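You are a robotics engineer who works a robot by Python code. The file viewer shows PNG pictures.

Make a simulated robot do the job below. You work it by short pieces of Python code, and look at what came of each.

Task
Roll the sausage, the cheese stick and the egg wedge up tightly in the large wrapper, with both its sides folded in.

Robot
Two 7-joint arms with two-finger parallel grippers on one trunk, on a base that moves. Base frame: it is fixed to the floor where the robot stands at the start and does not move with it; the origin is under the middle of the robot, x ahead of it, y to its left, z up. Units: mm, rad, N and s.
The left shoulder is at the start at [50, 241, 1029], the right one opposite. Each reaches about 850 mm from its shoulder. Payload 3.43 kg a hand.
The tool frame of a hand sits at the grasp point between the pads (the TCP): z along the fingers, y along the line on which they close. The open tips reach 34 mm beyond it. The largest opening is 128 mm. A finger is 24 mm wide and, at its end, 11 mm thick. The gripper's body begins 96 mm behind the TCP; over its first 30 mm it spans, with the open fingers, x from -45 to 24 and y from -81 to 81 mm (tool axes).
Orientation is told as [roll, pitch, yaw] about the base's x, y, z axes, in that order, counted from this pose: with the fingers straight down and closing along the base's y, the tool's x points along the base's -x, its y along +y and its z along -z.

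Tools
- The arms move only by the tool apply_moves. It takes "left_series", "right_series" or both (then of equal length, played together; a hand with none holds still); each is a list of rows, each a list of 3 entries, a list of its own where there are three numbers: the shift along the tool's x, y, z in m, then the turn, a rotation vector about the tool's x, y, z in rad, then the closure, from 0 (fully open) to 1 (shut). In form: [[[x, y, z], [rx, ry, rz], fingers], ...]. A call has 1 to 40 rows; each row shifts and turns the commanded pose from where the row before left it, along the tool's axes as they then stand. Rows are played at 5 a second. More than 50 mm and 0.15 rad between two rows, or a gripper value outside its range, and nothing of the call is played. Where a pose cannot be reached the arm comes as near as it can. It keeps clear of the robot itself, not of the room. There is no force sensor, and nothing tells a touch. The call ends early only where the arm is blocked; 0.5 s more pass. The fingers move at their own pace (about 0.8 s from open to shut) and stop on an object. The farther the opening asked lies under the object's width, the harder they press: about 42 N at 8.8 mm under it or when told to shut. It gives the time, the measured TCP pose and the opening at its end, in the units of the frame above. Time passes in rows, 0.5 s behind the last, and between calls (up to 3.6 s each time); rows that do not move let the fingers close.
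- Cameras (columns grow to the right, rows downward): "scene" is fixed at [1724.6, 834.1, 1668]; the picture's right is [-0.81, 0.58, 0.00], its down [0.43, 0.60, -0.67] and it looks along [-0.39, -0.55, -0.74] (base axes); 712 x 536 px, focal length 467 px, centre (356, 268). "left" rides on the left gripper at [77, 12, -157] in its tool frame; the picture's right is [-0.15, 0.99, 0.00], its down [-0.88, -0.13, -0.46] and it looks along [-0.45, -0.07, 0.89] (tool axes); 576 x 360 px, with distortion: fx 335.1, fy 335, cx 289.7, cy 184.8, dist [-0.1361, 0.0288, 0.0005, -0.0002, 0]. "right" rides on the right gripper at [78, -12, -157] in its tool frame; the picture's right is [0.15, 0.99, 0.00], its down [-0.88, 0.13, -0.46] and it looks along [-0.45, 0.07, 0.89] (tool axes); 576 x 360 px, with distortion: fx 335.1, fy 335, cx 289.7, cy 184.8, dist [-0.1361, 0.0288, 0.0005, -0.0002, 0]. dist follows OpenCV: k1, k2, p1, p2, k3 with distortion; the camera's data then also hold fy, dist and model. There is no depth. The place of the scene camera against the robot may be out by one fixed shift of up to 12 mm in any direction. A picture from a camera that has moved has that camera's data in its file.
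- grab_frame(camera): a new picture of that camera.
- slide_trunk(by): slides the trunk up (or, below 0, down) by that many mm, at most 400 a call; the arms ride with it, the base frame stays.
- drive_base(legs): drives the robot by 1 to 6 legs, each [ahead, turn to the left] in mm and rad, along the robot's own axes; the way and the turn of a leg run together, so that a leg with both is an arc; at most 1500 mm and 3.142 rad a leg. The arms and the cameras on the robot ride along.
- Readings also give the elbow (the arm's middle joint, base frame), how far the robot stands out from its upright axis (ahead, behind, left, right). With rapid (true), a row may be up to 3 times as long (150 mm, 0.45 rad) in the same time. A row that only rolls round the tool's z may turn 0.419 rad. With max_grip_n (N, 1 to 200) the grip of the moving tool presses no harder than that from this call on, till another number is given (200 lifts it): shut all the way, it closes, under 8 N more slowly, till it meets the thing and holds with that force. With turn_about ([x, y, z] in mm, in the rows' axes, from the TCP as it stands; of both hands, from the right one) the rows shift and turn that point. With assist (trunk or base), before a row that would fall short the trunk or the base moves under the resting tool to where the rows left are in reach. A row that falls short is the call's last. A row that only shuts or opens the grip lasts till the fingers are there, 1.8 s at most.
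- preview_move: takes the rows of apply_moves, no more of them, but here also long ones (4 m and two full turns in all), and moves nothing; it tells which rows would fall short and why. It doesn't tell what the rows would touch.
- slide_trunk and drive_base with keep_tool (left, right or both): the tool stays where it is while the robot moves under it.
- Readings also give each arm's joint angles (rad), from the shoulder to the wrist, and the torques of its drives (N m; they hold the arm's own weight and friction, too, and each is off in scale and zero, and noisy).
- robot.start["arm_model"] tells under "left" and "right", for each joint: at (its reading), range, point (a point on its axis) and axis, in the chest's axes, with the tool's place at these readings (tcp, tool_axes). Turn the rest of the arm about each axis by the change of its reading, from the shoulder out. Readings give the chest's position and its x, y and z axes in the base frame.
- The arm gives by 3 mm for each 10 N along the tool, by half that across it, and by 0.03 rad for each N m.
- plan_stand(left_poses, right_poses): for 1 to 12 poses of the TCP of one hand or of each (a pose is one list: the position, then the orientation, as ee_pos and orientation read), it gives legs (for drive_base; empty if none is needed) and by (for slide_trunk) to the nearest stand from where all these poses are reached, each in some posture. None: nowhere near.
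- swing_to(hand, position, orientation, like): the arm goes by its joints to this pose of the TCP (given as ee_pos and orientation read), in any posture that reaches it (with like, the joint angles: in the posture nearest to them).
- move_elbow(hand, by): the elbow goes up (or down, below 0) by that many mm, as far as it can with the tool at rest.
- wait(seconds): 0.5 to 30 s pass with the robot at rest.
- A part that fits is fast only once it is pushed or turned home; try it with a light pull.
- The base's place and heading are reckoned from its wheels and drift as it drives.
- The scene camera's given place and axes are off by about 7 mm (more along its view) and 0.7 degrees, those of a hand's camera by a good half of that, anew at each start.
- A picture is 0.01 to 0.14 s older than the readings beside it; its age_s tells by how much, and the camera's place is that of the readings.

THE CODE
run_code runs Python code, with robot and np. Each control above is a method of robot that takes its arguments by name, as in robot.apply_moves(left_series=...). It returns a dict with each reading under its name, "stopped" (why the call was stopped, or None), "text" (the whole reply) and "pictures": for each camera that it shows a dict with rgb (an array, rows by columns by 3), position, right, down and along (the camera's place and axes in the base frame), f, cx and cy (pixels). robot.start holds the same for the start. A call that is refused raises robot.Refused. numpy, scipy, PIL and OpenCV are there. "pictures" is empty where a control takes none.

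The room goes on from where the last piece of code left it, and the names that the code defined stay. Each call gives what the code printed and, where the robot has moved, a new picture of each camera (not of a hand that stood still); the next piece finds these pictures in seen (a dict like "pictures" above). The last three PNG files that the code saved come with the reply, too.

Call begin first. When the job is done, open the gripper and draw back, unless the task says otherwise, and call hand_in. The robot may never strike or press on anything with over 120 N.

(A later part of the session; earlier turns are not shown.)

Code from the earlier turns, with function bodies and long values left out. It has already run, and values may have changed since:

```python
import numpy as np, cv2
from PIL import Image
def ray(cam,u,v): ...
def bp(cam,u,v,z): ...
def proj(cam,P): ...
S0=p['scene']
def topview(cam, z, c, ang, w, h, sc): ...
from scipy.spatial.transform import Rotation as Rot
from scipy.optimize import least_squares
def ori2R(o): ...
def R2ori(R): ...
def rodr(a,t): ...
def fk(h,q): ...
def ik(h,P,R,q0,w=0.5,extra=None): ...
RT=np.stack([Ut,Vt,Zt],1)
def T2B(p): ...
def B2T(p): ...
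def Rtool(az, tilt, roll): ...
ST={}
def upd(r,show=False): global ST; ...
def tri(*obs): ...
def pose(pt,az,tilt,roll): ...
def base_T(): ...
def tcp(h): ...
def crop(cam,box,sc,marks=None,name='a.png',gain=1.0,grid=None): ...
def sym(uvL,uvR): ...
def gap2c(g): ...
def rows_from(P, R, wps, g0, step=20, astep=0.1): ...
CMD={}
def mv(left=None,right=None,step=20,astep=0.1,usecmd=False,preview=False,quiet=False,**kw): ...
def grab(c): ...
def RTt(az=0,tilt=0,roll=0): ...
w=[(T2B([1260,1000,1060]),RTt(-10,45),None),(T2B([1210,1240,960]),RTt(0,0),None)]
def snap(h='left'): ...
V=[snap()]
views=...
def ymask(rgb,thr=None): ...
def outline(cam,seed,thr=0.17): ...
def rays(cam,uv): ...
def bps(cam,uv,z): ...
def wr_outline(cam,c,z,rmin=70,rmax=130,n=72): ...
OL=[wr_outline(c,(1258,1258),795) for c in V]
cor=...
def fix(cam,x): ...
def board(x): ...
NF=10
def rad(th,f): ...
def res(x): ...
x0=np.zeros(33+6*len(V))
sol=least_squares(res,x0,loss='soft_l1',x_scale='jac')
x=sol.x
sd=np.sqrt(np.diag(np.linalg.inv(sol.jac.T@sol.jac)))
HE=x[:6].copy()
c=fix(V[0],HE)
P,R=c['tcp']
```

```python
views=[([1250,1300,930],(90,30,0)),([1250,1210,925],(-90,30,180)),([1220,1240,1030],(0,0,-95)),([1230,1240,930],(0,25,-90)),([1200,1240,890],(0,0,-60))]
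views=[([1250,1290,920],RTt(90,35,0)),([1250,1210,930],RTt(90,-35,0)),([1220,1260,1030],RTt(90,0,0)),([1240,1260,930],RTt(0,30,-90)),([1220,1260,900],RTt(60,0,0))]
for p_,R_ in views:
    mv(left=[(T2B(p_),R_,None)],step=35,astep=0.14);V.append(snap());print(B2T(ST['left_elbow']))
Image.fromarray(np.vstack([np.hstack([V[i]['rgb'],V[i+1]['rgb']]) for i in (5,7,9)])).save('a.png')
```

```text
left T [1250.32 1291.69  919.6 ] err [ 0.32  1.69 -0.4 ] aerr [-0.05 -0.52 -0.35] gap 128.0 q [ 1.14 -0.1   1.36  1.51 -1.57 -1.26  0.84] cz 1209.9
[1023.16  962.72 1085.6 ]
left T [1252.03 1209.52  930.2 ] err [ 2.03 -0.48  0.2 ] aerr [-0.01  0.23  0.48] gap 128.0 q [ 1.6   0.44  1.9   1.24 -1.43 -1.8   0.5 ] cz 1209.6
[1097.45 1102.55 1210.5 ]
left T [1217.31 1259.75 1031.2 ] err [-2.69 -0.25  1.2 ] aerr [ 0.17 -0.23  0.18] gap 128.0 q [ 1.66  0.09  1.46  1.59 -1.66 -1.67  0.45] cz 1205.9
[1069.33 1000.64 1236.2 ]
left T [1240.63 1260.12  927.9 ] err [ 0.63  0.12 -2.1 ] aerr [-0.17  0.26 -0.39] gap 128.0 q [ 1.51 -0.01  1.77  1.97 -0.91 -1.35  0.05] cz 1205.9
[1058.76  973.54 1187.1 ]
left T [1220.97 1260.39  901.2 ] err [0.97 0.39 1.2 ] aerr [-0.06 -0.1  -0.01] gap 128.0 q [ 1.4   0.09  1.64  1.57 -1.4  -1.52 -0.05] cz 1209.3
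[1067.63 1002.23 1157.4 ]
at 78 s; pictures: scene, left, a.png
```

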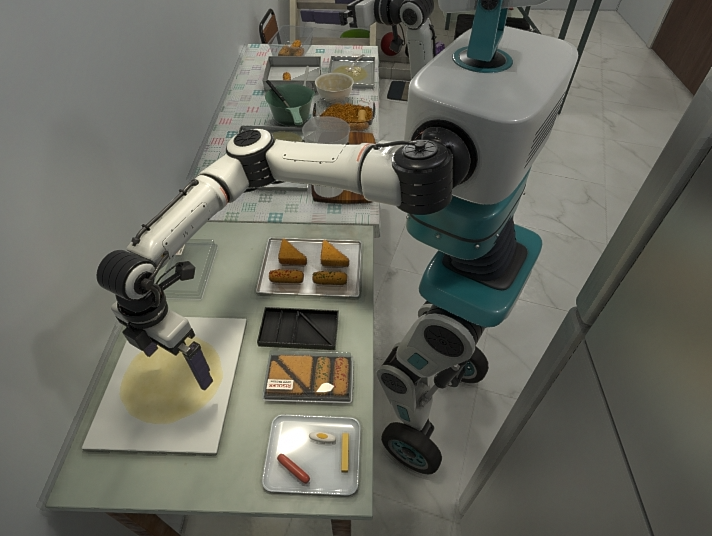

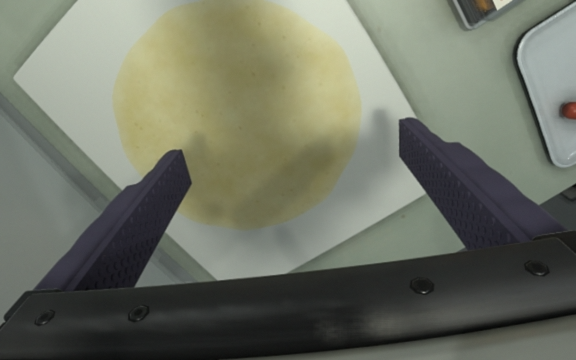

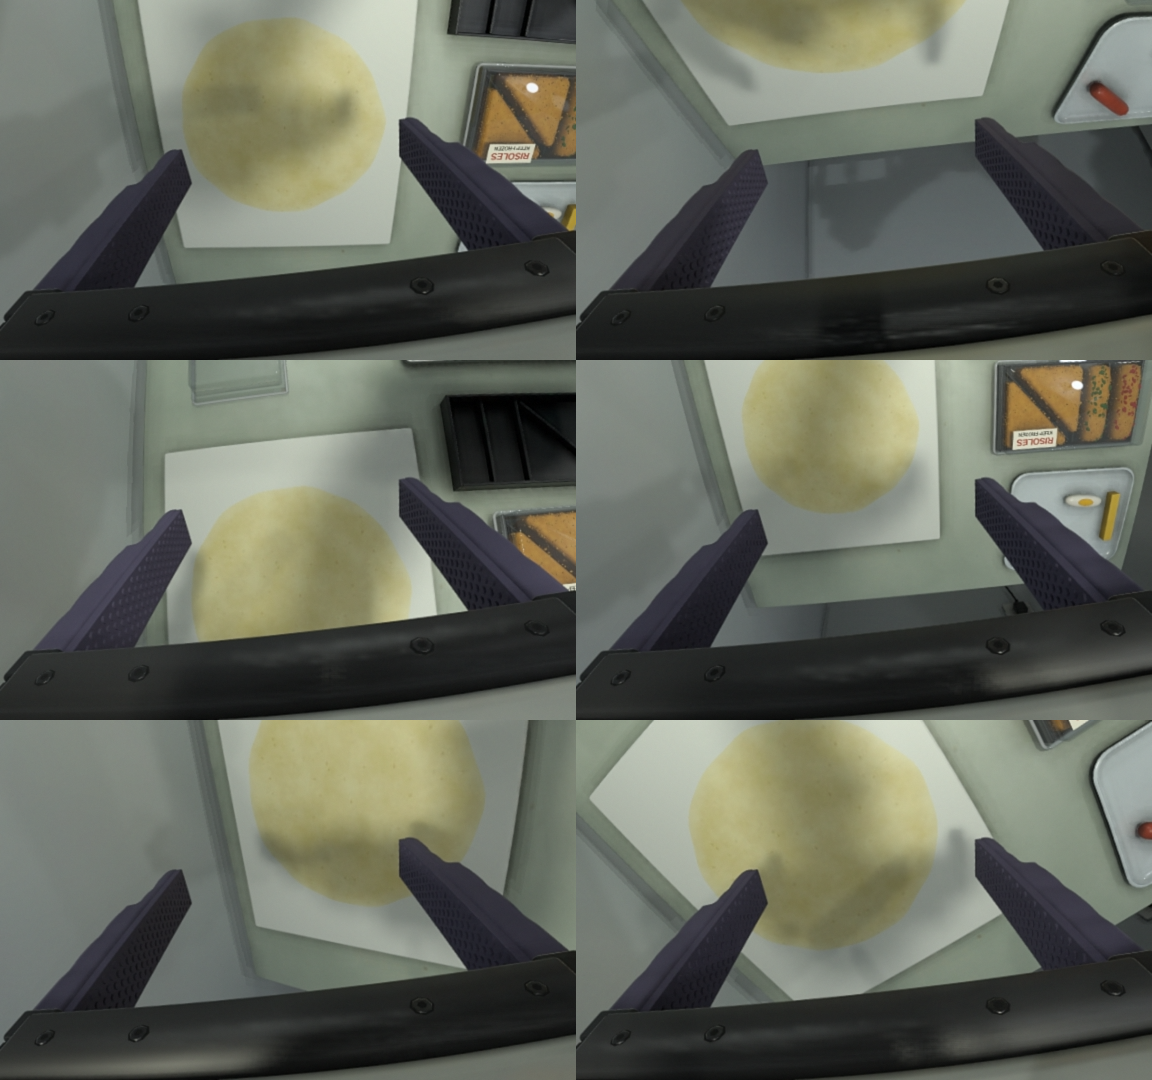

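```python
cor+= [{'fl':(153,125),'nl':(407,95)},{'fr':(165,93),'nr':(411,68)},{'nl':(363,178.5)},{'fl':(255,206)},{'fr':(13,78)}]
OL=[wr_outline(c,(1259,1239),795) for c in V];print([len(o) for o in OL])
C0=np.array([1259,1239,0])
def res(x):
    B=board(x[6:12]);r=[x[:3]/3,x[3:6]/0.007]
    for i,(c,co,ol) in enumerate(zip(V,cor,OL)):
        c=fix(fix(c,x[:6]),x[33+6*i:39+6*i])
        for k,uv in co.items(): r.append((proj(c,B[k])[0]-uv)/0.7)
        q=bps(c,ol,x[11]+1)@RT-C0;r.append((np.hypot(q[:,0],q[:,1])-rad(np.arctan2(q[:,1],q[:,0]),x[12:33]))/1.0)
        r.append(x[33+6*i:36+6*i]/0.6);r.append(x[36+6*i:39+6*i]/0.002)
    return np.concatenate(r)
x0=np.zeros(33+6*len(V));x0[6:13]=[1259,1239,0,127,155,795,102]
sol=least_squares(res,x0,loss='soft_l1',x_scale='jac');x=sol.x
sd=np.sqrt(np.diag(np.linalg.inv(sol.jac.T@sol.jac)))
print(x[:3],np.degrees(x[3:6]),x[6:12],np.degrees(x[8]),x[12:17],np.std(sol.fun));print(sd[:3],np.degrees(sd[3:6]),sd[6:12])
HE=x[:6].copy();BD=x[6:12].copy();WF=x[12:33].copy()
print(x[33:].reshape(-1,6)*[1,1,1,57,57,57])
c=fix(V[0],HE);P,R=c['tcp']
for uv in [(181,149),(190.5,182),(399,119),(399,156)]:
    o,d=ray(c,*uv);o=R.T@(o-P);d=R.T@d;print('tip at z=34:',o+d*(34-o[2])/d[2],'at |y|=64',o+d*(64*np.sign(uv[0]-290)-o[1])/d[1])
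print(rad(np.radians(np.arange(0,360,15)),WF))
```

```text
[68, 65, 60, 58, 67, 69, 31, 40, 55, 46, 59]
[0.21 2.41 6.96] [-0.11 -0.16 -0.35] [1259.78 1238.56   -0.03  122.39  147.12  793.71] -1.8787169469497509 [98.97  1.06 -0.24  0.63 -1.  ] 0.4715505223502139
[0.84 0.95 1.37] [0.14 0.15 0.2 ] [0.48 0.44 0.   0.9  1.05 1.61]
[[-0.54 -0.13  0.24  0.04 -0.13 -0.03]
 [ 0.68  0.23 -0.37 -0.07  0.31  0.03]
 [-0.16  0.03  0.44  0.02 -0.07 -0.06]
 [-0.05 -0.1   0.02  0.02 -0.01  0.01]
 [ 0.02  0.21  0.41 -0.07  0.03 -0.04]
 [-0.05  0.06 -0.59  0.01 -0.03  0.02]
 [-0.13 -0.11 -0.06  0.01 -0.05  0.02]
 [ 0.01 -0.22 -0.71  0.04  0.01 -0.02]
 [ 0.1  -0.04  0.46 -0.02  0.03  0.  ]
 [-0.02  0.3  -0.16 -0.03  0.02  0.  ]
 [ 0.26 -0.12  0.23  0.01  0.04  0.05]]
tip at z=34: [ 10.15 -63.4   34.  ] at |y|=64 [  9.66 -64.    35.49]
tip at z=34: [-12.43 -63.71  34.  ] at |y|=64 [-12.75 -64.    34.71]
tip at z=34: [10.27 67.21 34.  ] at |y|=64 [13.91 64.   23.03]
tip at z=34: [-13.18  67.1   34.  ] at |y|=64 [-8.32 64.   23.37]
[ 98.7  100.84 100.25  98.93  99.02  97.75  98.43  98.    96.51  98.6   99.84 100.46 100.44  97.17  96.54  97.06  96.47  98.2   98.37  99.58 102.56 101.38 100.5   99.65]
at 78 s; pictures: none, as the robot has not moved
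```

```python
def res2(x):
    c=fix(V[0],x[:6]);P,R=c['tcp']
    r=[res(x[:-1])]
    for uv,pt in zip([(181,149),(190.5,182),(399,119),(399,156)],[(11.5,-1),(-11.5,-1),(11.5,1),(-11.5,1)]):
        r.append((proj(c,P+R@[pt[0],pt[1]*x[-1],34])[0]-uv)/0.8)
    r.append([(x[-1]-64)/1.0]);return np.concatenate(r)
sol=least_squares(res2,np.append(x,64),loss='soft_l1',x_scale='jac');x=sol.x
print(x[:3],np.degrees(x[3:6]),x[6:12],np.degrees(x[8]),x[12:17],x[-1],sol.fun[-9:])
HE=x[:6].copy();BD=x[6:12].copy();WF=x[12:33].copy();ZB=BD[5]
def snap(h='left'):
    c=dict(grab(h));c['tcp']=tcp(h)
    return fix(c,HE) if h=='left' else c
SC=[(grab('scene'),tcp('left'))]
w=[(T2B([1180,1330,960]),RTt(60,0,0),None),(T2B([1010,1390,930]),RTt(90,0,0),None)]
mv(left=w[:1],step=35);print(B2T(ST['left_elbow']))
mv(left=w[1:],step=25);print(B2T(ST['left_elbow']))
TV=[snap()];SC.append((grab('scene'),tcp('left')))
crop(TV[0],(0,0,576,360),2.4,grid=20)
```

```text
[-1.76  1.29  6.89] [-0.21  0.04 -0.32] [1260.08 1238.36   -0.03  122.88  147.7   792.23] -1.8487238151931558 [99.39  1.46 -0.57  0.63 -1.01] 65.05510629215176 [-1.6  -0.45 -0.71  0.3  -2.   -0.18 -1.77 -1.03  1.06]
left T [1179.61 1329.31  960.5 ] err [-0.39 -0.69  0.5 ] aerr [-0.39 -0.11  0.1 ] gap 128.0 q [ 1.47  0.24  1.54  1.66 -1.48 -1.64 -0.27] cz 1209.3
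[1085.77 1044.99 1177.7 ]
left T [1009.81 1390.15  931.4 ] err [-0.19  0.15  1.4 ] aerr [ 0.34  0.06 -0.27] gap 128.0 q [ 1.39  0.42  1.69  2.06 -1.41 -1.6  -0.35] cz 1209.3
[1091.53 1099.94 1157.3 ]
at 81 s; pictures: scene, left, a.png
```

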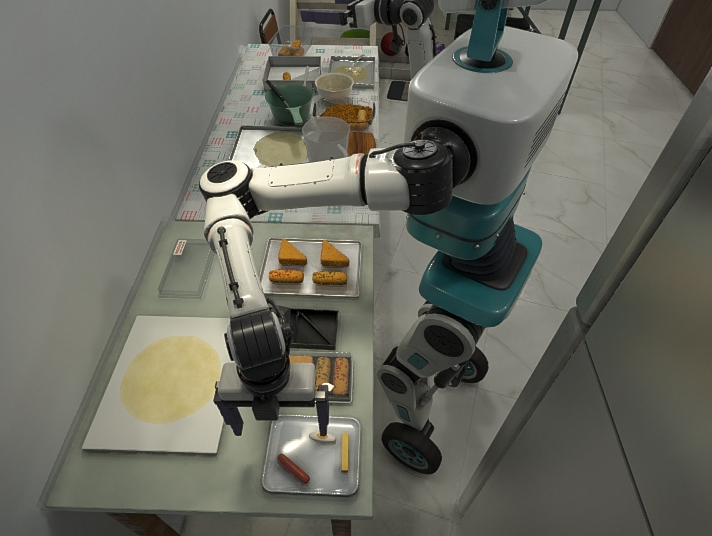

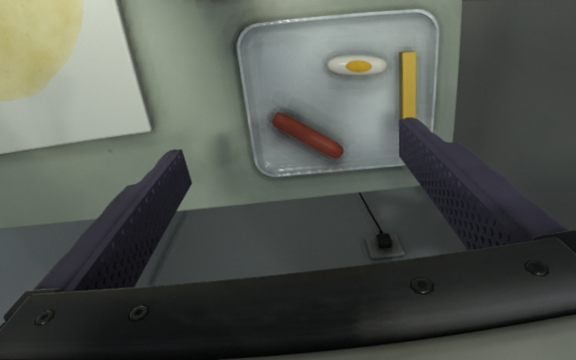

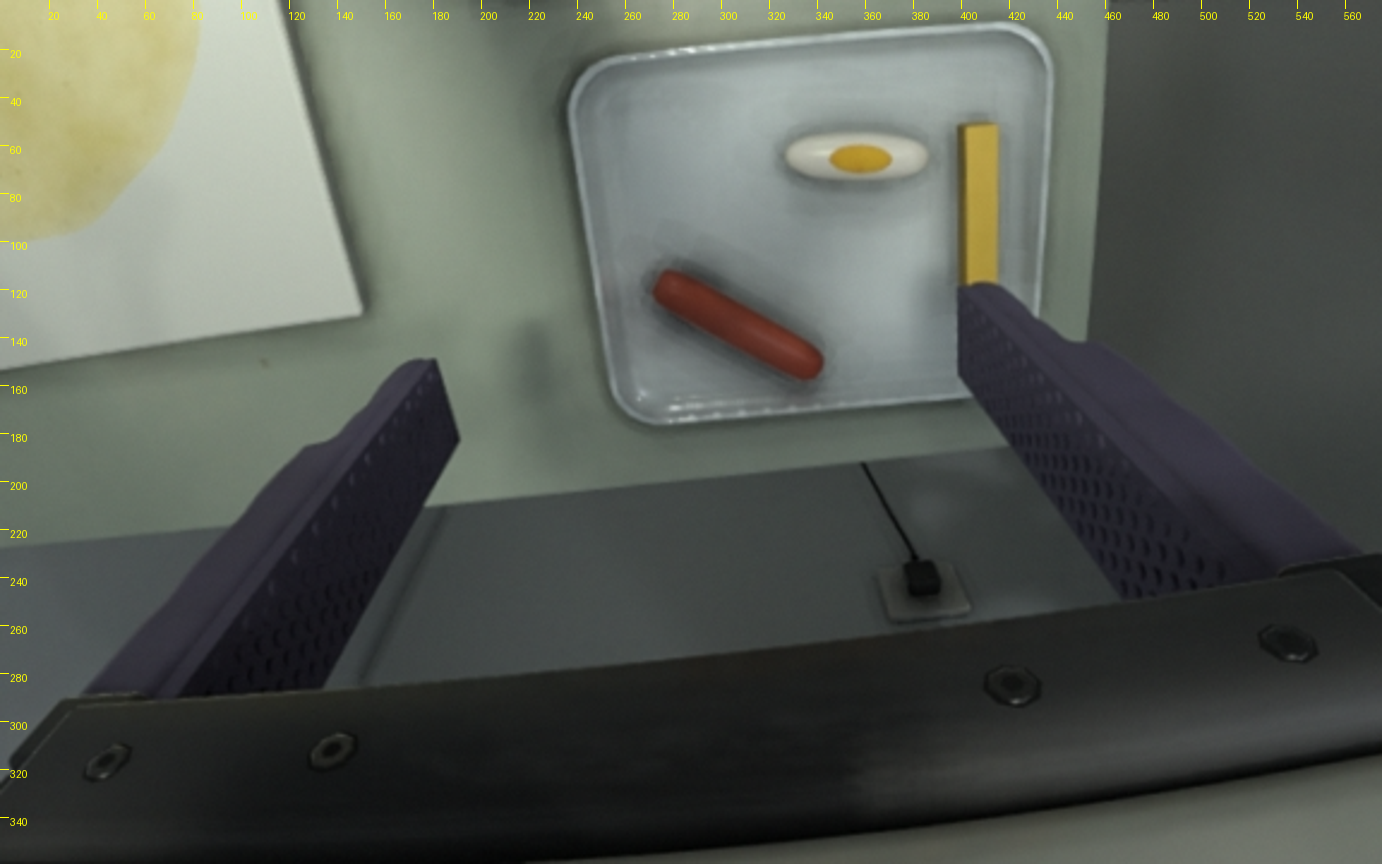

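```python
mv(left=[(T2B([950,1390,880]),RTt(90,0,0),None)],step=25);TV.append(snap());SC.append((grab('scene'),tcp('left')))
mv(left=[(T2B([960,1385,875]),RTt(170,0,0),None)],step=25,astep=0.14);TV.append(snap());SC.append((grab('scene'),tcp('left')))
print(B2T(ST['left_elbow']))
crop(TV[1],(120,0,480,240),3.5,grid=20,name='a.png');crop(TV[2],(120,0,480,240),3.5,grid=20,name='b.png')
```

```text
left T [ 949.47 1389.94  878.7 ] err [-0.53 -0.06 -1.3 ] aerr [0.4  0.17 0.18] gap 128.0 q [ 1.31  0.48  1.91  2.16 -1.26 -1.52 -0.54] cz 1209.3
left T [ 960.28 1384.96  875.1 ] err [ 0.28 -0.04  0.1 ] aerr [-0.35  0.   -0.  ] gap 128.0 q [ 1.49  0.52  1.92  2.14 -1.34 -1.35  0.84] cz 1209.3
[1097.52 1126.45 1180.8 ]
at 85 s; pictures: scene, left, a.png, b.png
```

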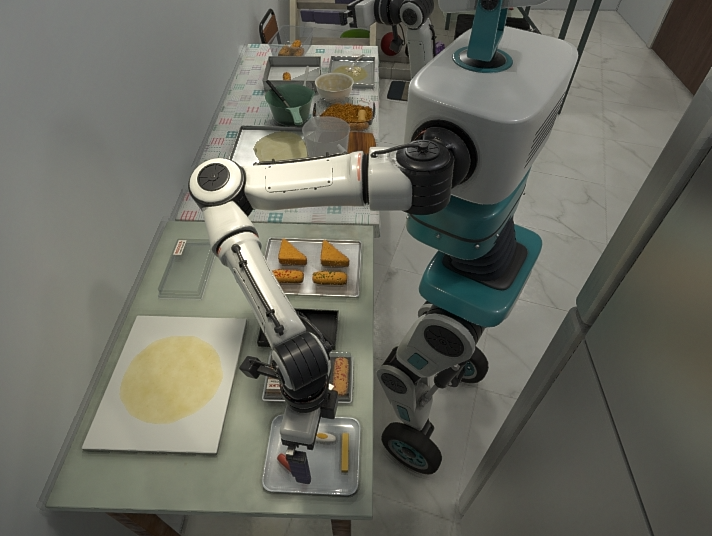

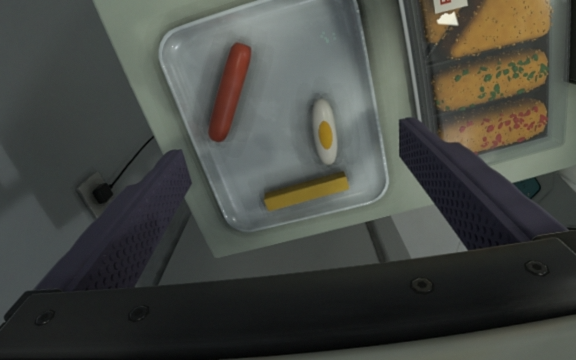

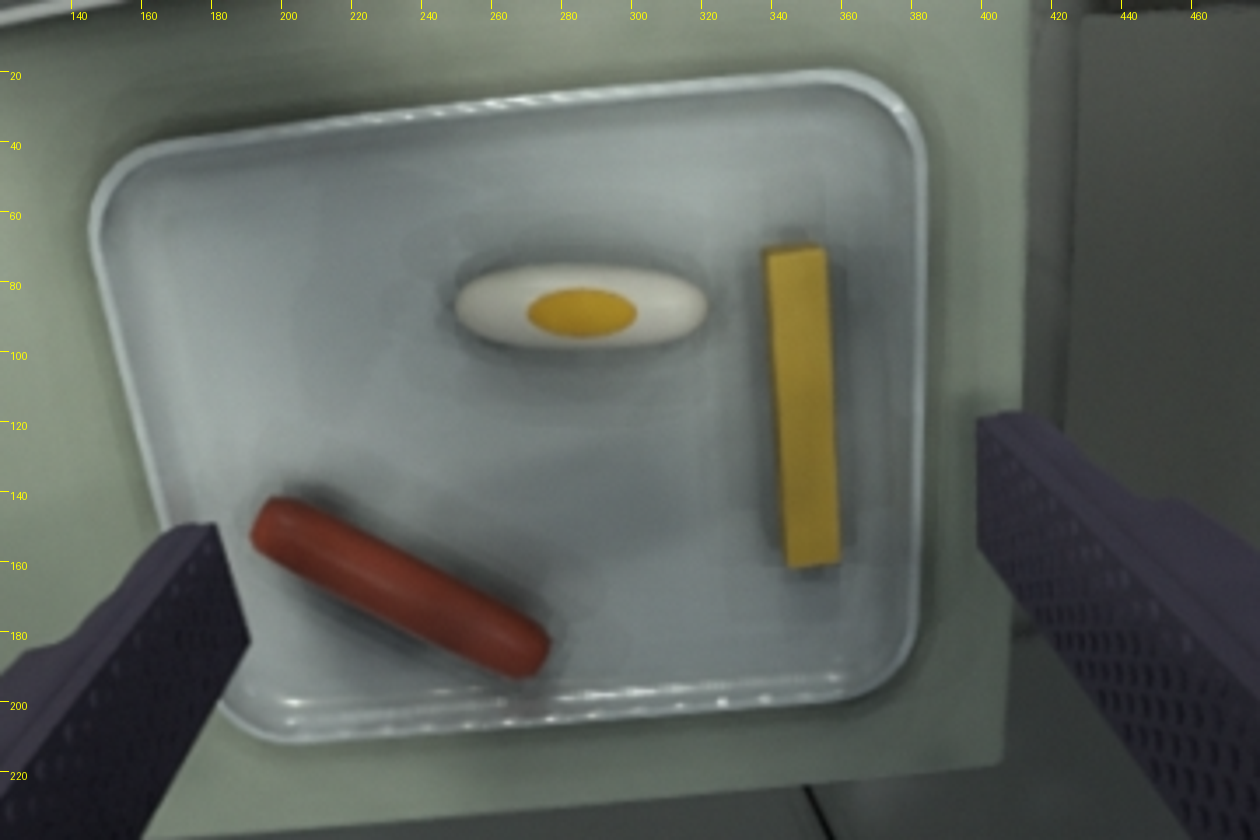

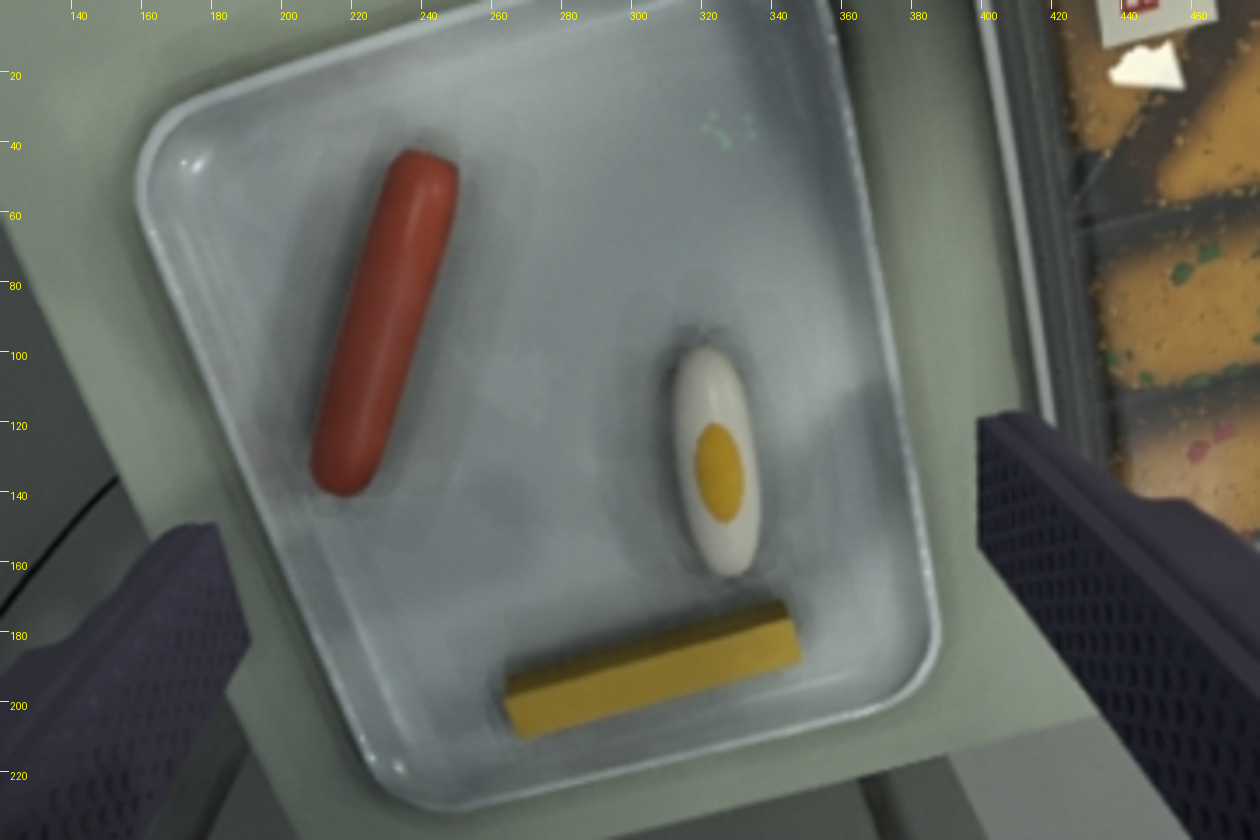

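```python
def TT(*o):
    P,e=tri(*o);return B2T(P),e
A_,B_,C_=TV
F={}
F['yolk']=TT((A_,358,65.5),(B_,286,89),(C_,325,134.5))
F['egg_far']=TT((A_,327,64),(B_,250,87),(C_,321,98))
F['egg_near']=TT((A_,386,64),(B_,322,87),(C_,328,164.5))
F['ch1']=TT((A_,401,52),(B_,339,73),(C_,344.5,175))
F['ch2']=TT((A_,415,51),(B_,355,70.5),(C_,348.5,187.5))
F['ch3']=TT((B_,344.5,161.5),(C_,265,199.5))
F['ch4']=TT((B_,359.5,160),(C_,269,210.5))
F['chbot']=TT((B_,337,71),(C_,343,171))
F['s1']=TT((A_,277,117.5),(B_,197.5,149.5),(C_,241,48))
F['s2']=TT((A_,337,152),(B_,269,186),(C_,218,133))
F['tabcorner']=TT((B_,406,217),(C_,217,257))
for k,v in F.items(): print(k,v)
print('saus w',np.linalg.norm(bp(C_,219,88,791)-bp(C_,239.5,93,791)),'len',np.linalg.norm(bp(C_,242,43.5,791)-bp(C_,216,141,791)))
print('egg w',np.linalg.norm(bp(C_,313,132,789)-bp(C_,336,130,789)))
SM=[]
for k,uv in dict(fr=(137,316),nr=(246,319),nl=(217,452),fl=(83,448.5)).items(): SM.append((board(BD)[k],uv))
crop(S0,(70,300,380,520),4.4,[m for m,_ in SM],grid=10)
```

```text
yolk (array([ 949.75, 1362.13,  797.38]), [0.6, 0.7, 1.2])
egg_far (array([ 974.77, 1357.91,  793.13]), [0.3, 0.5, 0.7])
egg_near (array([ 924.54, 1365.44,  791.96]), [1.4, 1.0, 2.3])
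ch1 (array([ 912.32, 1356.39,  793.95]), [1.0, 0.5, 1.3])
ch2 (array([ 901.29, 1356.16,  795.39]), [0.6, 0.9, 1.1])
ch3 (array([ 913.98, 1421.21,  799.87]), [0.8, 0.8])
ch4 (array([ 902.39, 1422.26,  797.96]), [0.7, 0.7])
chbot (array([ 912.83, 1356.73,  787.71]), [1.1, 1.1])
s1 (array([1023.65, 1398.61,  791.88]), [1.0, 0.5, 1.1])
s2 (array([ 974.05, 1436.31,  795.39]), [0.6, 0.8, 0.3])
tabcorner (array([ 860.16, 1490.57,  781.95]), [0.4, 0.4])
saus w 14.722091979314605 len 72.85914055612707
egg w 17.13409012244822
at 85 s; pictures: a.png
```

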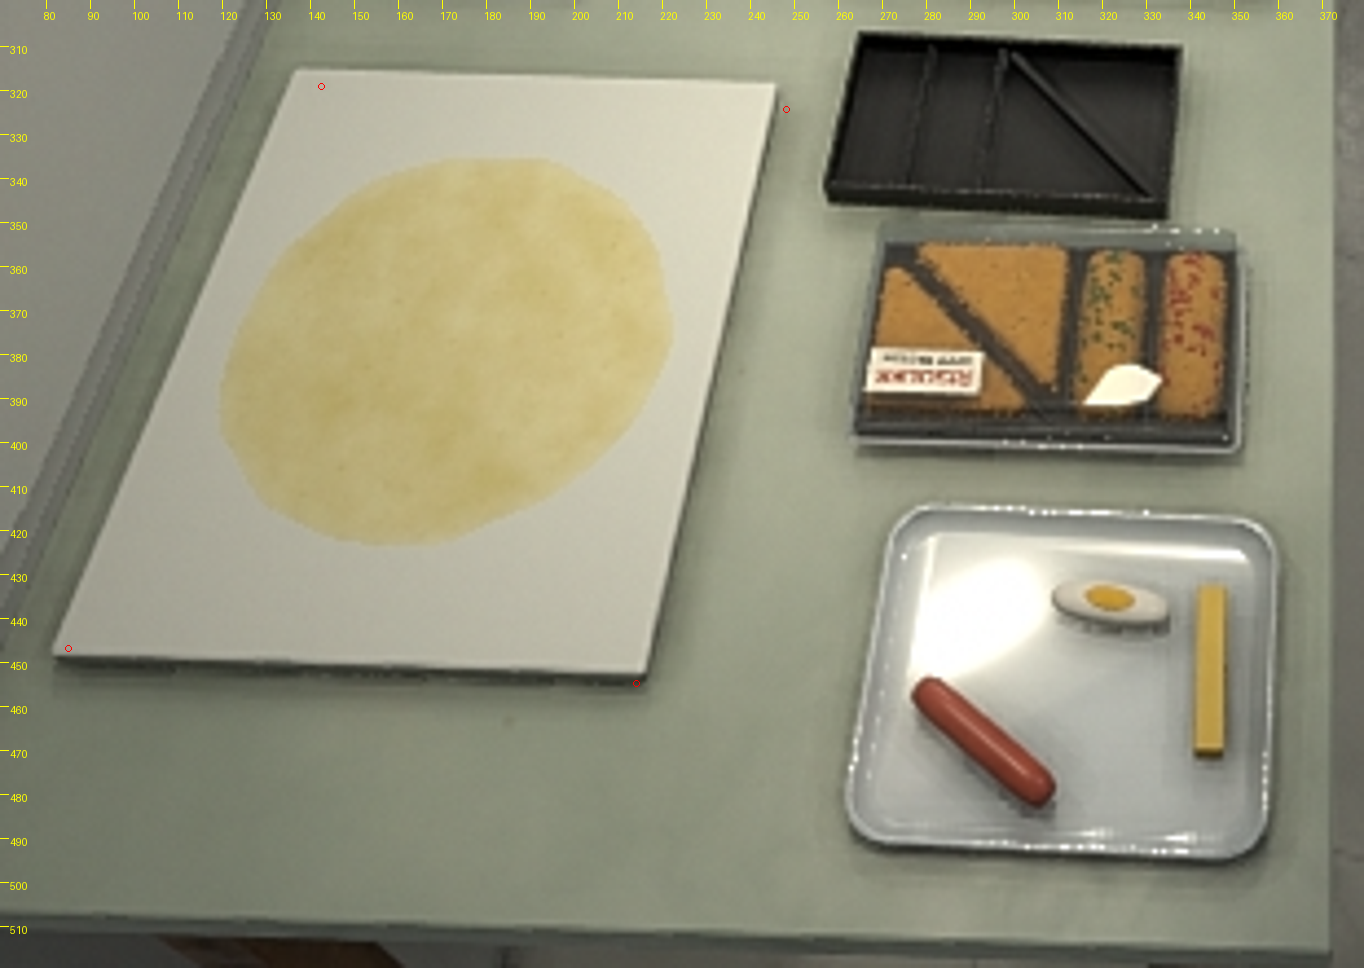

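```python
B=board(BD)
SM=[(B['fr'],(136.5,315)),(B['nr'],(246,318.5)),(B['nl'],(216.5,452.3)),(B['fl'],(81.5,448)),(T2B(F['yolk'][0]),(321.5,435.3)),(T2B([860.2,1490.6,782]),(372,515)),(T2B([1023.6,1398.6,792.5]),(280.5,457)),(T2B([974,1436.3,792.5]),(306,479))]
def rs(x): 
    c=fix(S0,x);return np.concatenate([(proj(c,P)[0]-uv)/0.6 for P,uv in SM]+[x[:3]/20,x[3:]/0.03])
r=least_squares(rs,np.zeros(6),loss='soft_l1');SE=r.x;print(SE[:3],np.degrees(SE[3:]),r.fun)
def tips(P,R,gap): return [P+R@[sx*11.5,sy*(gap/2+t),34] for sx in(-1,1) for sy in(-1,1) for t in (0,11)]
ims=[]
for c,(P,R) in SC:
    c=fix(c,SE);u,v=proj(c,P)[0].astype(int)
    ims.append(np.array(crop(c,(u-70,v-40,u+70,v+50),4.5,tips(P,R,128),name=None,gain=1.4)))
Image.fromarray(np.vstack([np.hstack(ims[:2]),np.hstack(ims[2:])])).save('a.png')
```

```text
[-19.9    2.88  20.58] [-0.98  1.21  1.09] [ 0.31  0.41 -0.28 -0.43 -1.66 -0.08  0.18 -0.22  0.88  1.13 -0.16 -0.54 -0.4   0.08  0.56  0.01 -1.    0.14  1.03 -0.57  0.7   0.63]
at 85 s; pictures: a.png
```

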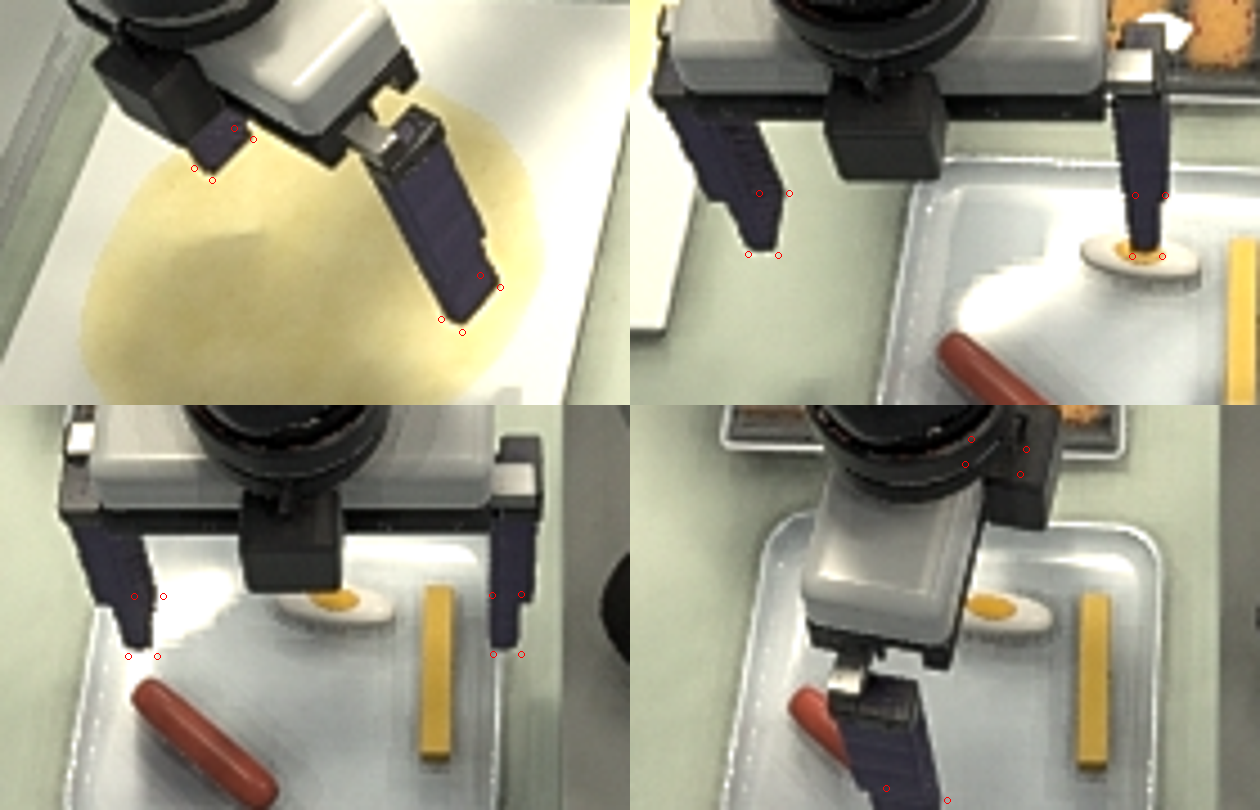

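```python
mv(left=[(T2B([1000,1370,960]),RTt(150,0,0),None),(T2B([1170,1240,1020]),RTt(100,0,0),None)],step=35,astep=0.14)
print(B2T(ST['left_elbow']))
upd(robot.slide_trunk(by=-100));print(ST['chest position'],B2T(tcp('left')[0]),B2T(tcp('right')[0]),B2T(ST['right_elbow']),base_T())
def chest():
    return np.array(ST['chest position']),np.array(ST['chest axes']).T
def reach(Pt,R,h='left',dz=0,q0=None):
    c,Rc=chest();c=c+[0,0,dz]
    q,e=ik(h,Rc.T@(T2B(Pt)-c),Rc.T@R,np.array(ST[h+'_joint angles']) if q0 is None else q0,0.3)
    return q,e,B2T(Rc@fk(h,q)[2][3]+c)
AZ=12.
def ar(a,r,z,C=np.array([1261,1238.])):
    t=np.radians(AZ);return np.array([C[0]+a*np.cos(t)-r*np.sin(t),C[1]+a*np.sin(t)+r*np.cos(t),z])
for r_ in(-90,0,50):
    for t in(-55,0,55):
        print(r_,t,*reach(ar(0,r_,820),RTt(90+AZ,t,0)))
for a_ in (80,100): print(a_,*reach(ar(a_,0,826),RTt(90+AZ,0,0)),*reach(ar(a_,0,900),RTt(90+AZ,0,0)))
```

```text
left T [1169.94 1240.13 1020.  ] err [-0.06  0.13  0.  ] aerr [ 0.15 -0.21 -0.02] gap 128.0 q [ 1.66 -0.04  1.49  1.84 -1.67 -1.62  0.52] cz 1209.3
[1051.82  967.14 1237.2 ]
[1063.8, 384.3, 1109.7] [1170.86 1240.58  921.4 ] [ 949.81  473.53 1123.3 ] [676.21 582.03 874.8 ] [615.56 947.22 -32.95]
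-90 -55 [ 1.58  0.5   2.13  1.22 -1.22 -1.83  0.62] 0.004379637762499315 [1098.39 1117.59 1101.71]
-90 0 [ 1.5  -0.06  1.66  1.38 -1.52 -1.47  1.02] 0.0005624085054084608 [1049.64  958.9  1086.86]
-90 55 [ 1.14 -0.1   1.19  0.8  -1.99 -1.65  1.72] 0.0021638015218681727 [1020.95  959.59  987.45]
0 -55 [ 1.53  0.74  2.15  1.03 -1.31 -1.89  0.59] 0.0015280227409907624 [1090.54 1192.22 1090.44]
0 0 [ 1.5   0.11  1.67  1.42 -1.52 -1.47  0.82] 0.0004583322609956393 [1073.59 1004.88 1086.44]
0 55 [ 1.07 -0.1   1.23  1.1  -1.96 -1.47  1.5 ] 0.0012497893783119858 [1012.48  965.6   965.57]
50 -55 [ 1.46  0.89  2.19  0.86 -1.33 -1.92  0.62] 0.002297837207250974 [1075.89 1236.98 1078.47]
50 0 [ 1.5   0.22  1.67  1.39 -1.52 -1.47  0.73] 0.0004740808049223805 [1085.21 1037.67 1086.23]
50 55 [ 1.04 -0.06  1.26  1.2  -1.92 -1.38  1.4 ] 0.0010763222666822889 [1015.3   977.43  957.64]
80 [ 1.5   0.37  1.65  0.88 -1.55 -1.49  1.1 ] 0.001764287395505939 [1094.75 1081.52 1087.35] [ 1.63  0.36  1.56  0.9  -1.62 -1.6   1.09] 0.0017497890337879606 [1094.86 1079.77 1126.19]
100 [ 1.49  0.47  1.65  0.68 -1.56 -1.49  1.2 ] 0.002916944740067593 [1097.45 1112.21 1086.41] [ 1.63  0.46  1.56  0.7  -1.62 -1.6   1.2 ] 0.0028296153835859162 [1097.81 1109.89 1125.59]
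at 89 s; pictures: scene, right, left
```

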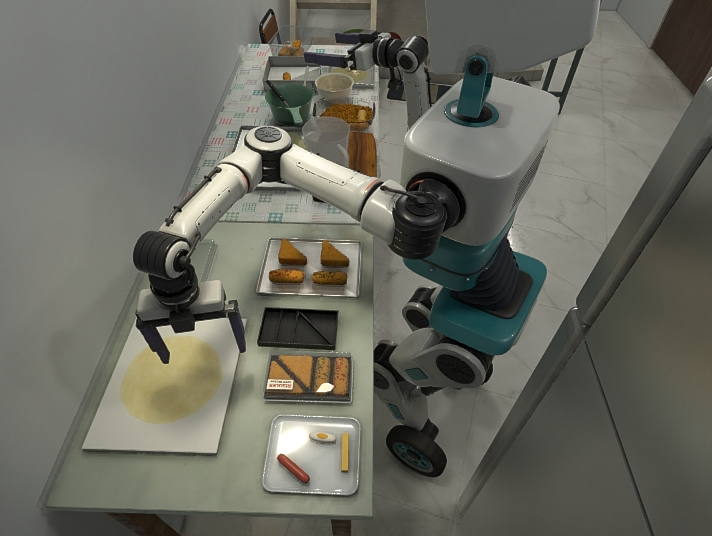

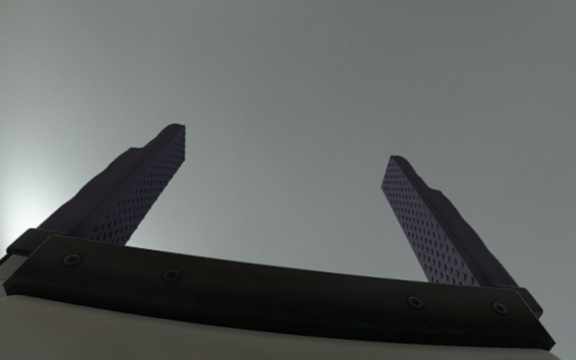

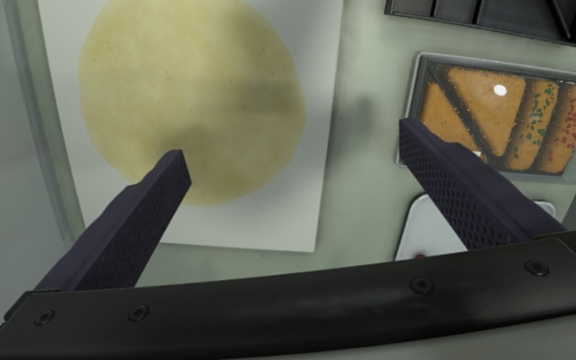

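```python
CMD['left']=tcp('left')
def go(*wps,**kw):
    # wps: (pos in table frame or None, R or None, gap mm or None[, n rows])
    w=[(None if p[0] is None else T2B(p[0]),p[1] if len(p)>1 else None,None if len(p)<3 or p[2] is None else gap2c(p[2]))+tuple(p[3:]) for p in wps]
    return mv(left=w,usecmd=True,**kw)
Rv=RTt(90+AZ,0,0)
go(([1175,1130,860],Rv,30))
E=[]
for z in (845,838,834,832,830,829,828,827,826,825,824):
    go(([1175,1130,z],),quiet=True)
    P,R=tcp('left');e=B2T(P)-[1175,1130,z];E.append(e)
    print(z,e,B2T(Rot.from_matrix(R@Rv.T).as_rotvec()*57.3),np.array(ST['left_joint torques']),ST['left_finger_gap'])
    if e[2]-np.mean([q[2] for q in E[:4]])>2.5: break
```

```text
left T [1173.78 1130.33  857.5 ] err [-1.22  0.33 -2.5 ] aerr [0.05 0.3  0.1 ] gap 29.8 q [ 1.54 -0.34  1.59  1.89 -1.54 -1.55  0.81] cz 1109.7
845 [-0.72 -0.17 -1.9 ] [-0.03  0.4   0.16] [12.05 -1.04 -6.16  0.79  0.1   0.07 -0.09] 29.8
838 [ 0.11 -0.42 -2.6 ] [-0.    0.29  0.04] [12.28  0.58 -6.57  0.7   0.1   0.05 -0.09] 29.8
834 [-0.82  0.13 -1.5 ] [-0.    0.29  0.04] [12.14  0.29 -6.42  0.5   0.1   0.07 -0.05] 29.8
832 [-0.61 -0.47 -1.4 ] [-0.    0.29  0.04] [11.52 -0.09 -6.16  0.64  0.15  0.08 -0.08] 29.8
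830 [ 0.09 -1.06 -1.4 ] [-0.03  0.4   0.04] [12.28  0.37 -6.07  0.52  0.07  0.06 -0.05] 29.8
829 [-0.45 -1.34 -1.8 ] [0.05 0.3  0.04] [12.01 -0.19 -6.07  0.55  0.12  0.07 -0.08] 29.8
828 [-0.93 -0.21 -0.4 ] [0.05 0.3  0.04] [12.86  0.68 -6.39  0.33 -0.04 -0.06  0.  ] 29.8
827 [-0.72 -0.17  0.1 ] [0.05 0.3  0.04] [11.85 -0.21 -5.97  0.57  0.15  0.09 -0.16] 29.5
826 [-0.72 -0.17  1.1 ] [-0.06  0.28  0.04] [11.2  -0.67 -5.62  0.34  0.22  0.16 -0.12] 29.5
at 96 s; pictures: scene, left
```

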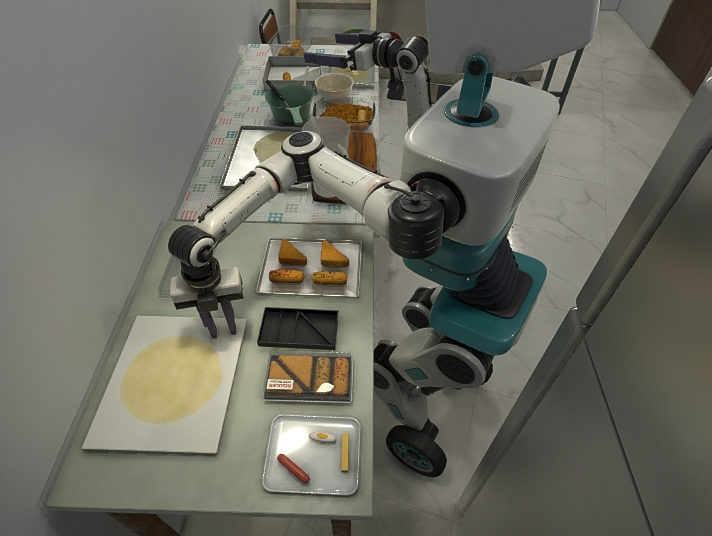

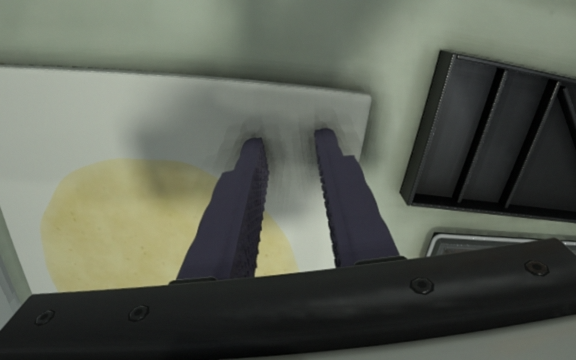

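```python
def adj(dp=(0,0,0),dr=(0,0,0)):
    P,R=CMD['left'];CMD['left']=(P+T2B(dp),Rot.from_rotvec(T2B(np.radians(dr))).as_matrix()@R)
adj((-0.6,-0.3,-1.8),(0,0.32,0.05))
ZC=827.2
def look(box=(170,60,420,250),sc=4,sbox=(100,310,260,450),ssc=5.4,gain=1.25,name='a.png',marks=None):
    global LC,SCN
    LC=snap();SCN=fix(grab('scene'),SE)
    a=crop(LC,box,sc,name=None,gain=gain,grid=20,marks=marks);b=crop(SCN,sbox,ssc,name=None,gain=1.15,grid=20,marks=marks)
    I=Image.new('RGB',(a.width+b.width,max(a.height,b.height)));I.paste(a,(0,0));I.paste(b,(a.width,0));I.save(name)
go(([1175,1130,850],Rv),(ar(-87,0,850),Rv,30),(ar(-87,0,833),))
look()
```

```text
left T [1175.47 1219.6   832.7 ] err [-0.43 -0.31 -0.3 ] aerr [ 0.12 -0.03  0.04] gap 29.4 q [ 1.49 -0.09  1.63  1.84 -1.48 -1.53  0.6 ] cz 1109.8
at 98 s; pictures: scene, left, a.png
```

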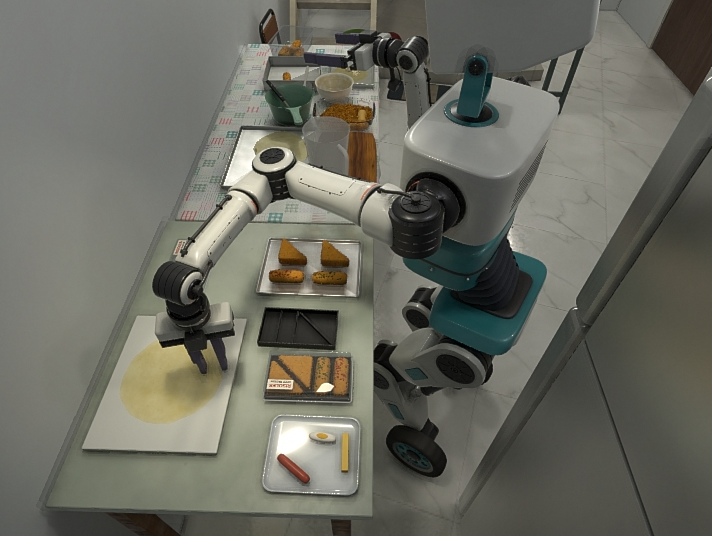

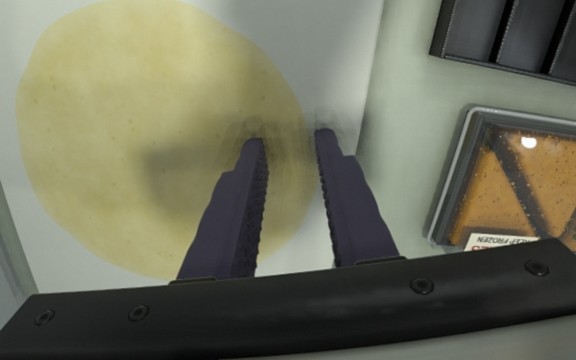

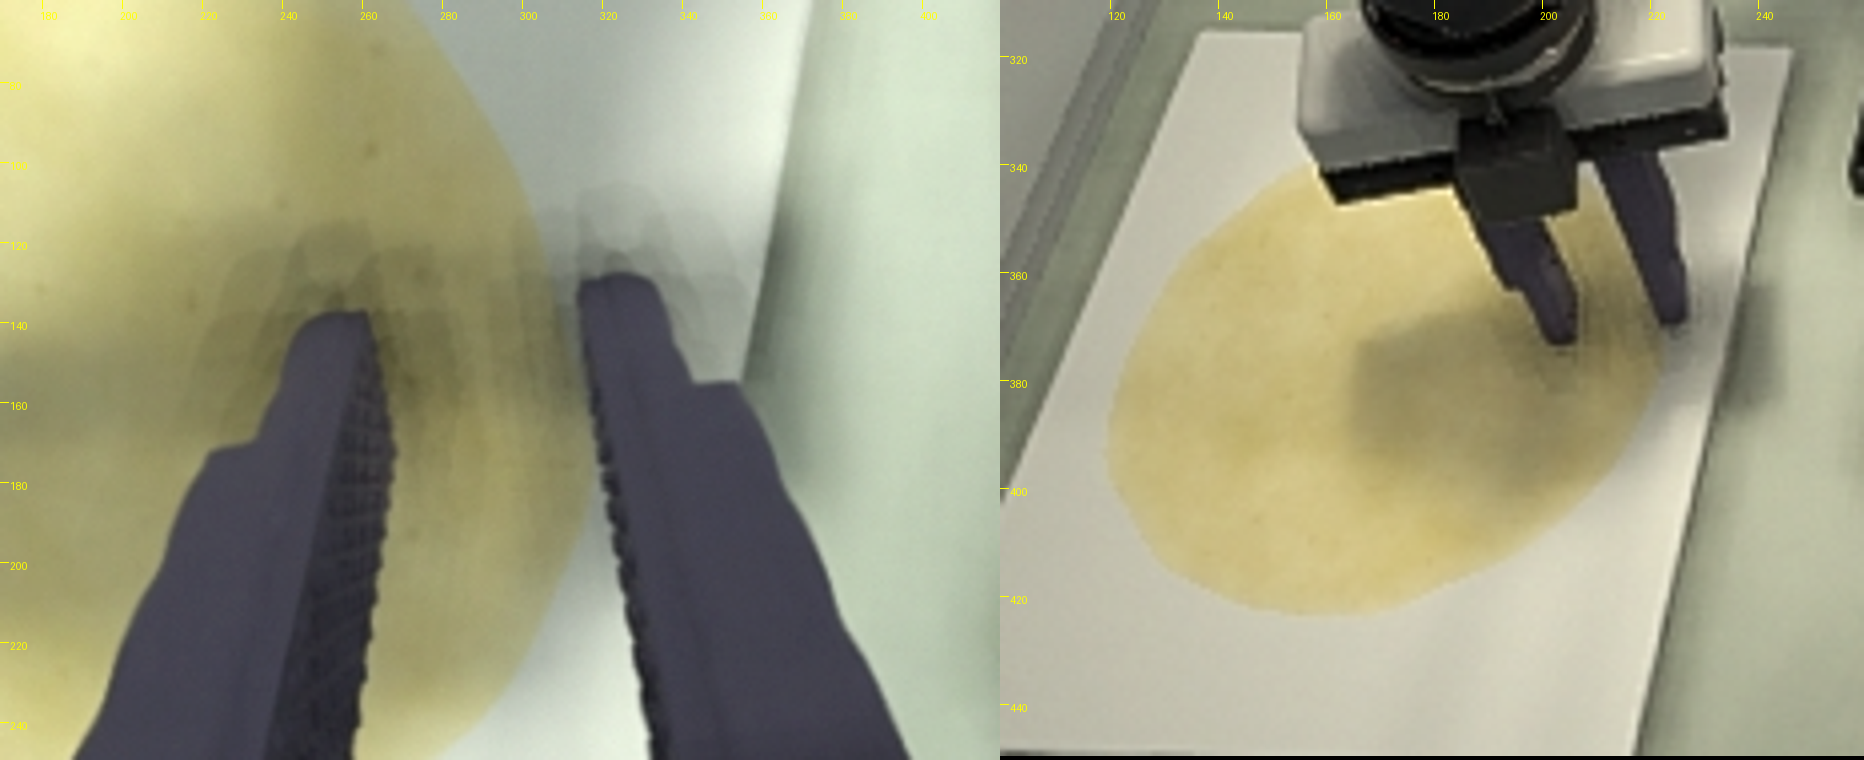

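```python
for z in (830,828.5,827.5,826.3):
    go((ar(-87,0,z),));print(np.array(ST['left_joint torques']))
look(name='a.png')
go((ar(-83,0,826.3),None,16,5),max_grip_n=15)
look(name='b.png')
```

```text
left T [1176.45 1219.97  830.6 ] err [0.55 0.06 0.6 ] aerr [ 0.15 -0.14  0.04] gap 29.4 q [ 1.49 -0.09  1.64  1.84 -1.47 -1.52  0.6 ] cz 1109.8
[11.1   0.06 -6.05  0.05  0.11  0.1  -0.09]
left T [1175.72 1220.92  827.5 ] err [-0.18  1.01 -1.  ] aerr [ 0.15 -0.14  0.04] gap 29.4 q [ 1.48 -0.09  1.64  1.84 -1.46 -1.52  0.6 ] cz 1109.8
[11.21  0.43 -6.08  0.31  0.11  0.04 -0.1 ]
left T [1175.35 1219.76  827.3 ] err [-0.55 -0.15 -0.2 ] aerr [ 0.15 -0.14  0.04] gap 29.4 q [ 1.48 -0.09  1.64  1.84 -1.46 -1.52  0.6 ] cz 1109.8
[11.34  0.54 -6.32  0.53  0.11  0.07 -0.05]
left T [1175.35 1219.76  827.1 ] err [-0.55 -0.15  0.8 ] aerr [ 0.15 -0.14  0.04] gap 29.4 q [ 1.48 -0.09  1.64  1.84 -1.46 -1.52  0.6 ] cz 1109.8
[10.84  0.14 -5.56  0.76  0.08  0.07 -0.06]
left T [1179.11 1219.6   826.7 ] err [-0.7  -1.14  0.4 ] aerr [ 0.14 -0.38  0.04] gap 14.5 q [ 1.5  -0.09  1.65  1.82 -1.47 -1.5   0.61] cz 1109.9
at 102 s; pictures: scene, left, a.png, b.png
```

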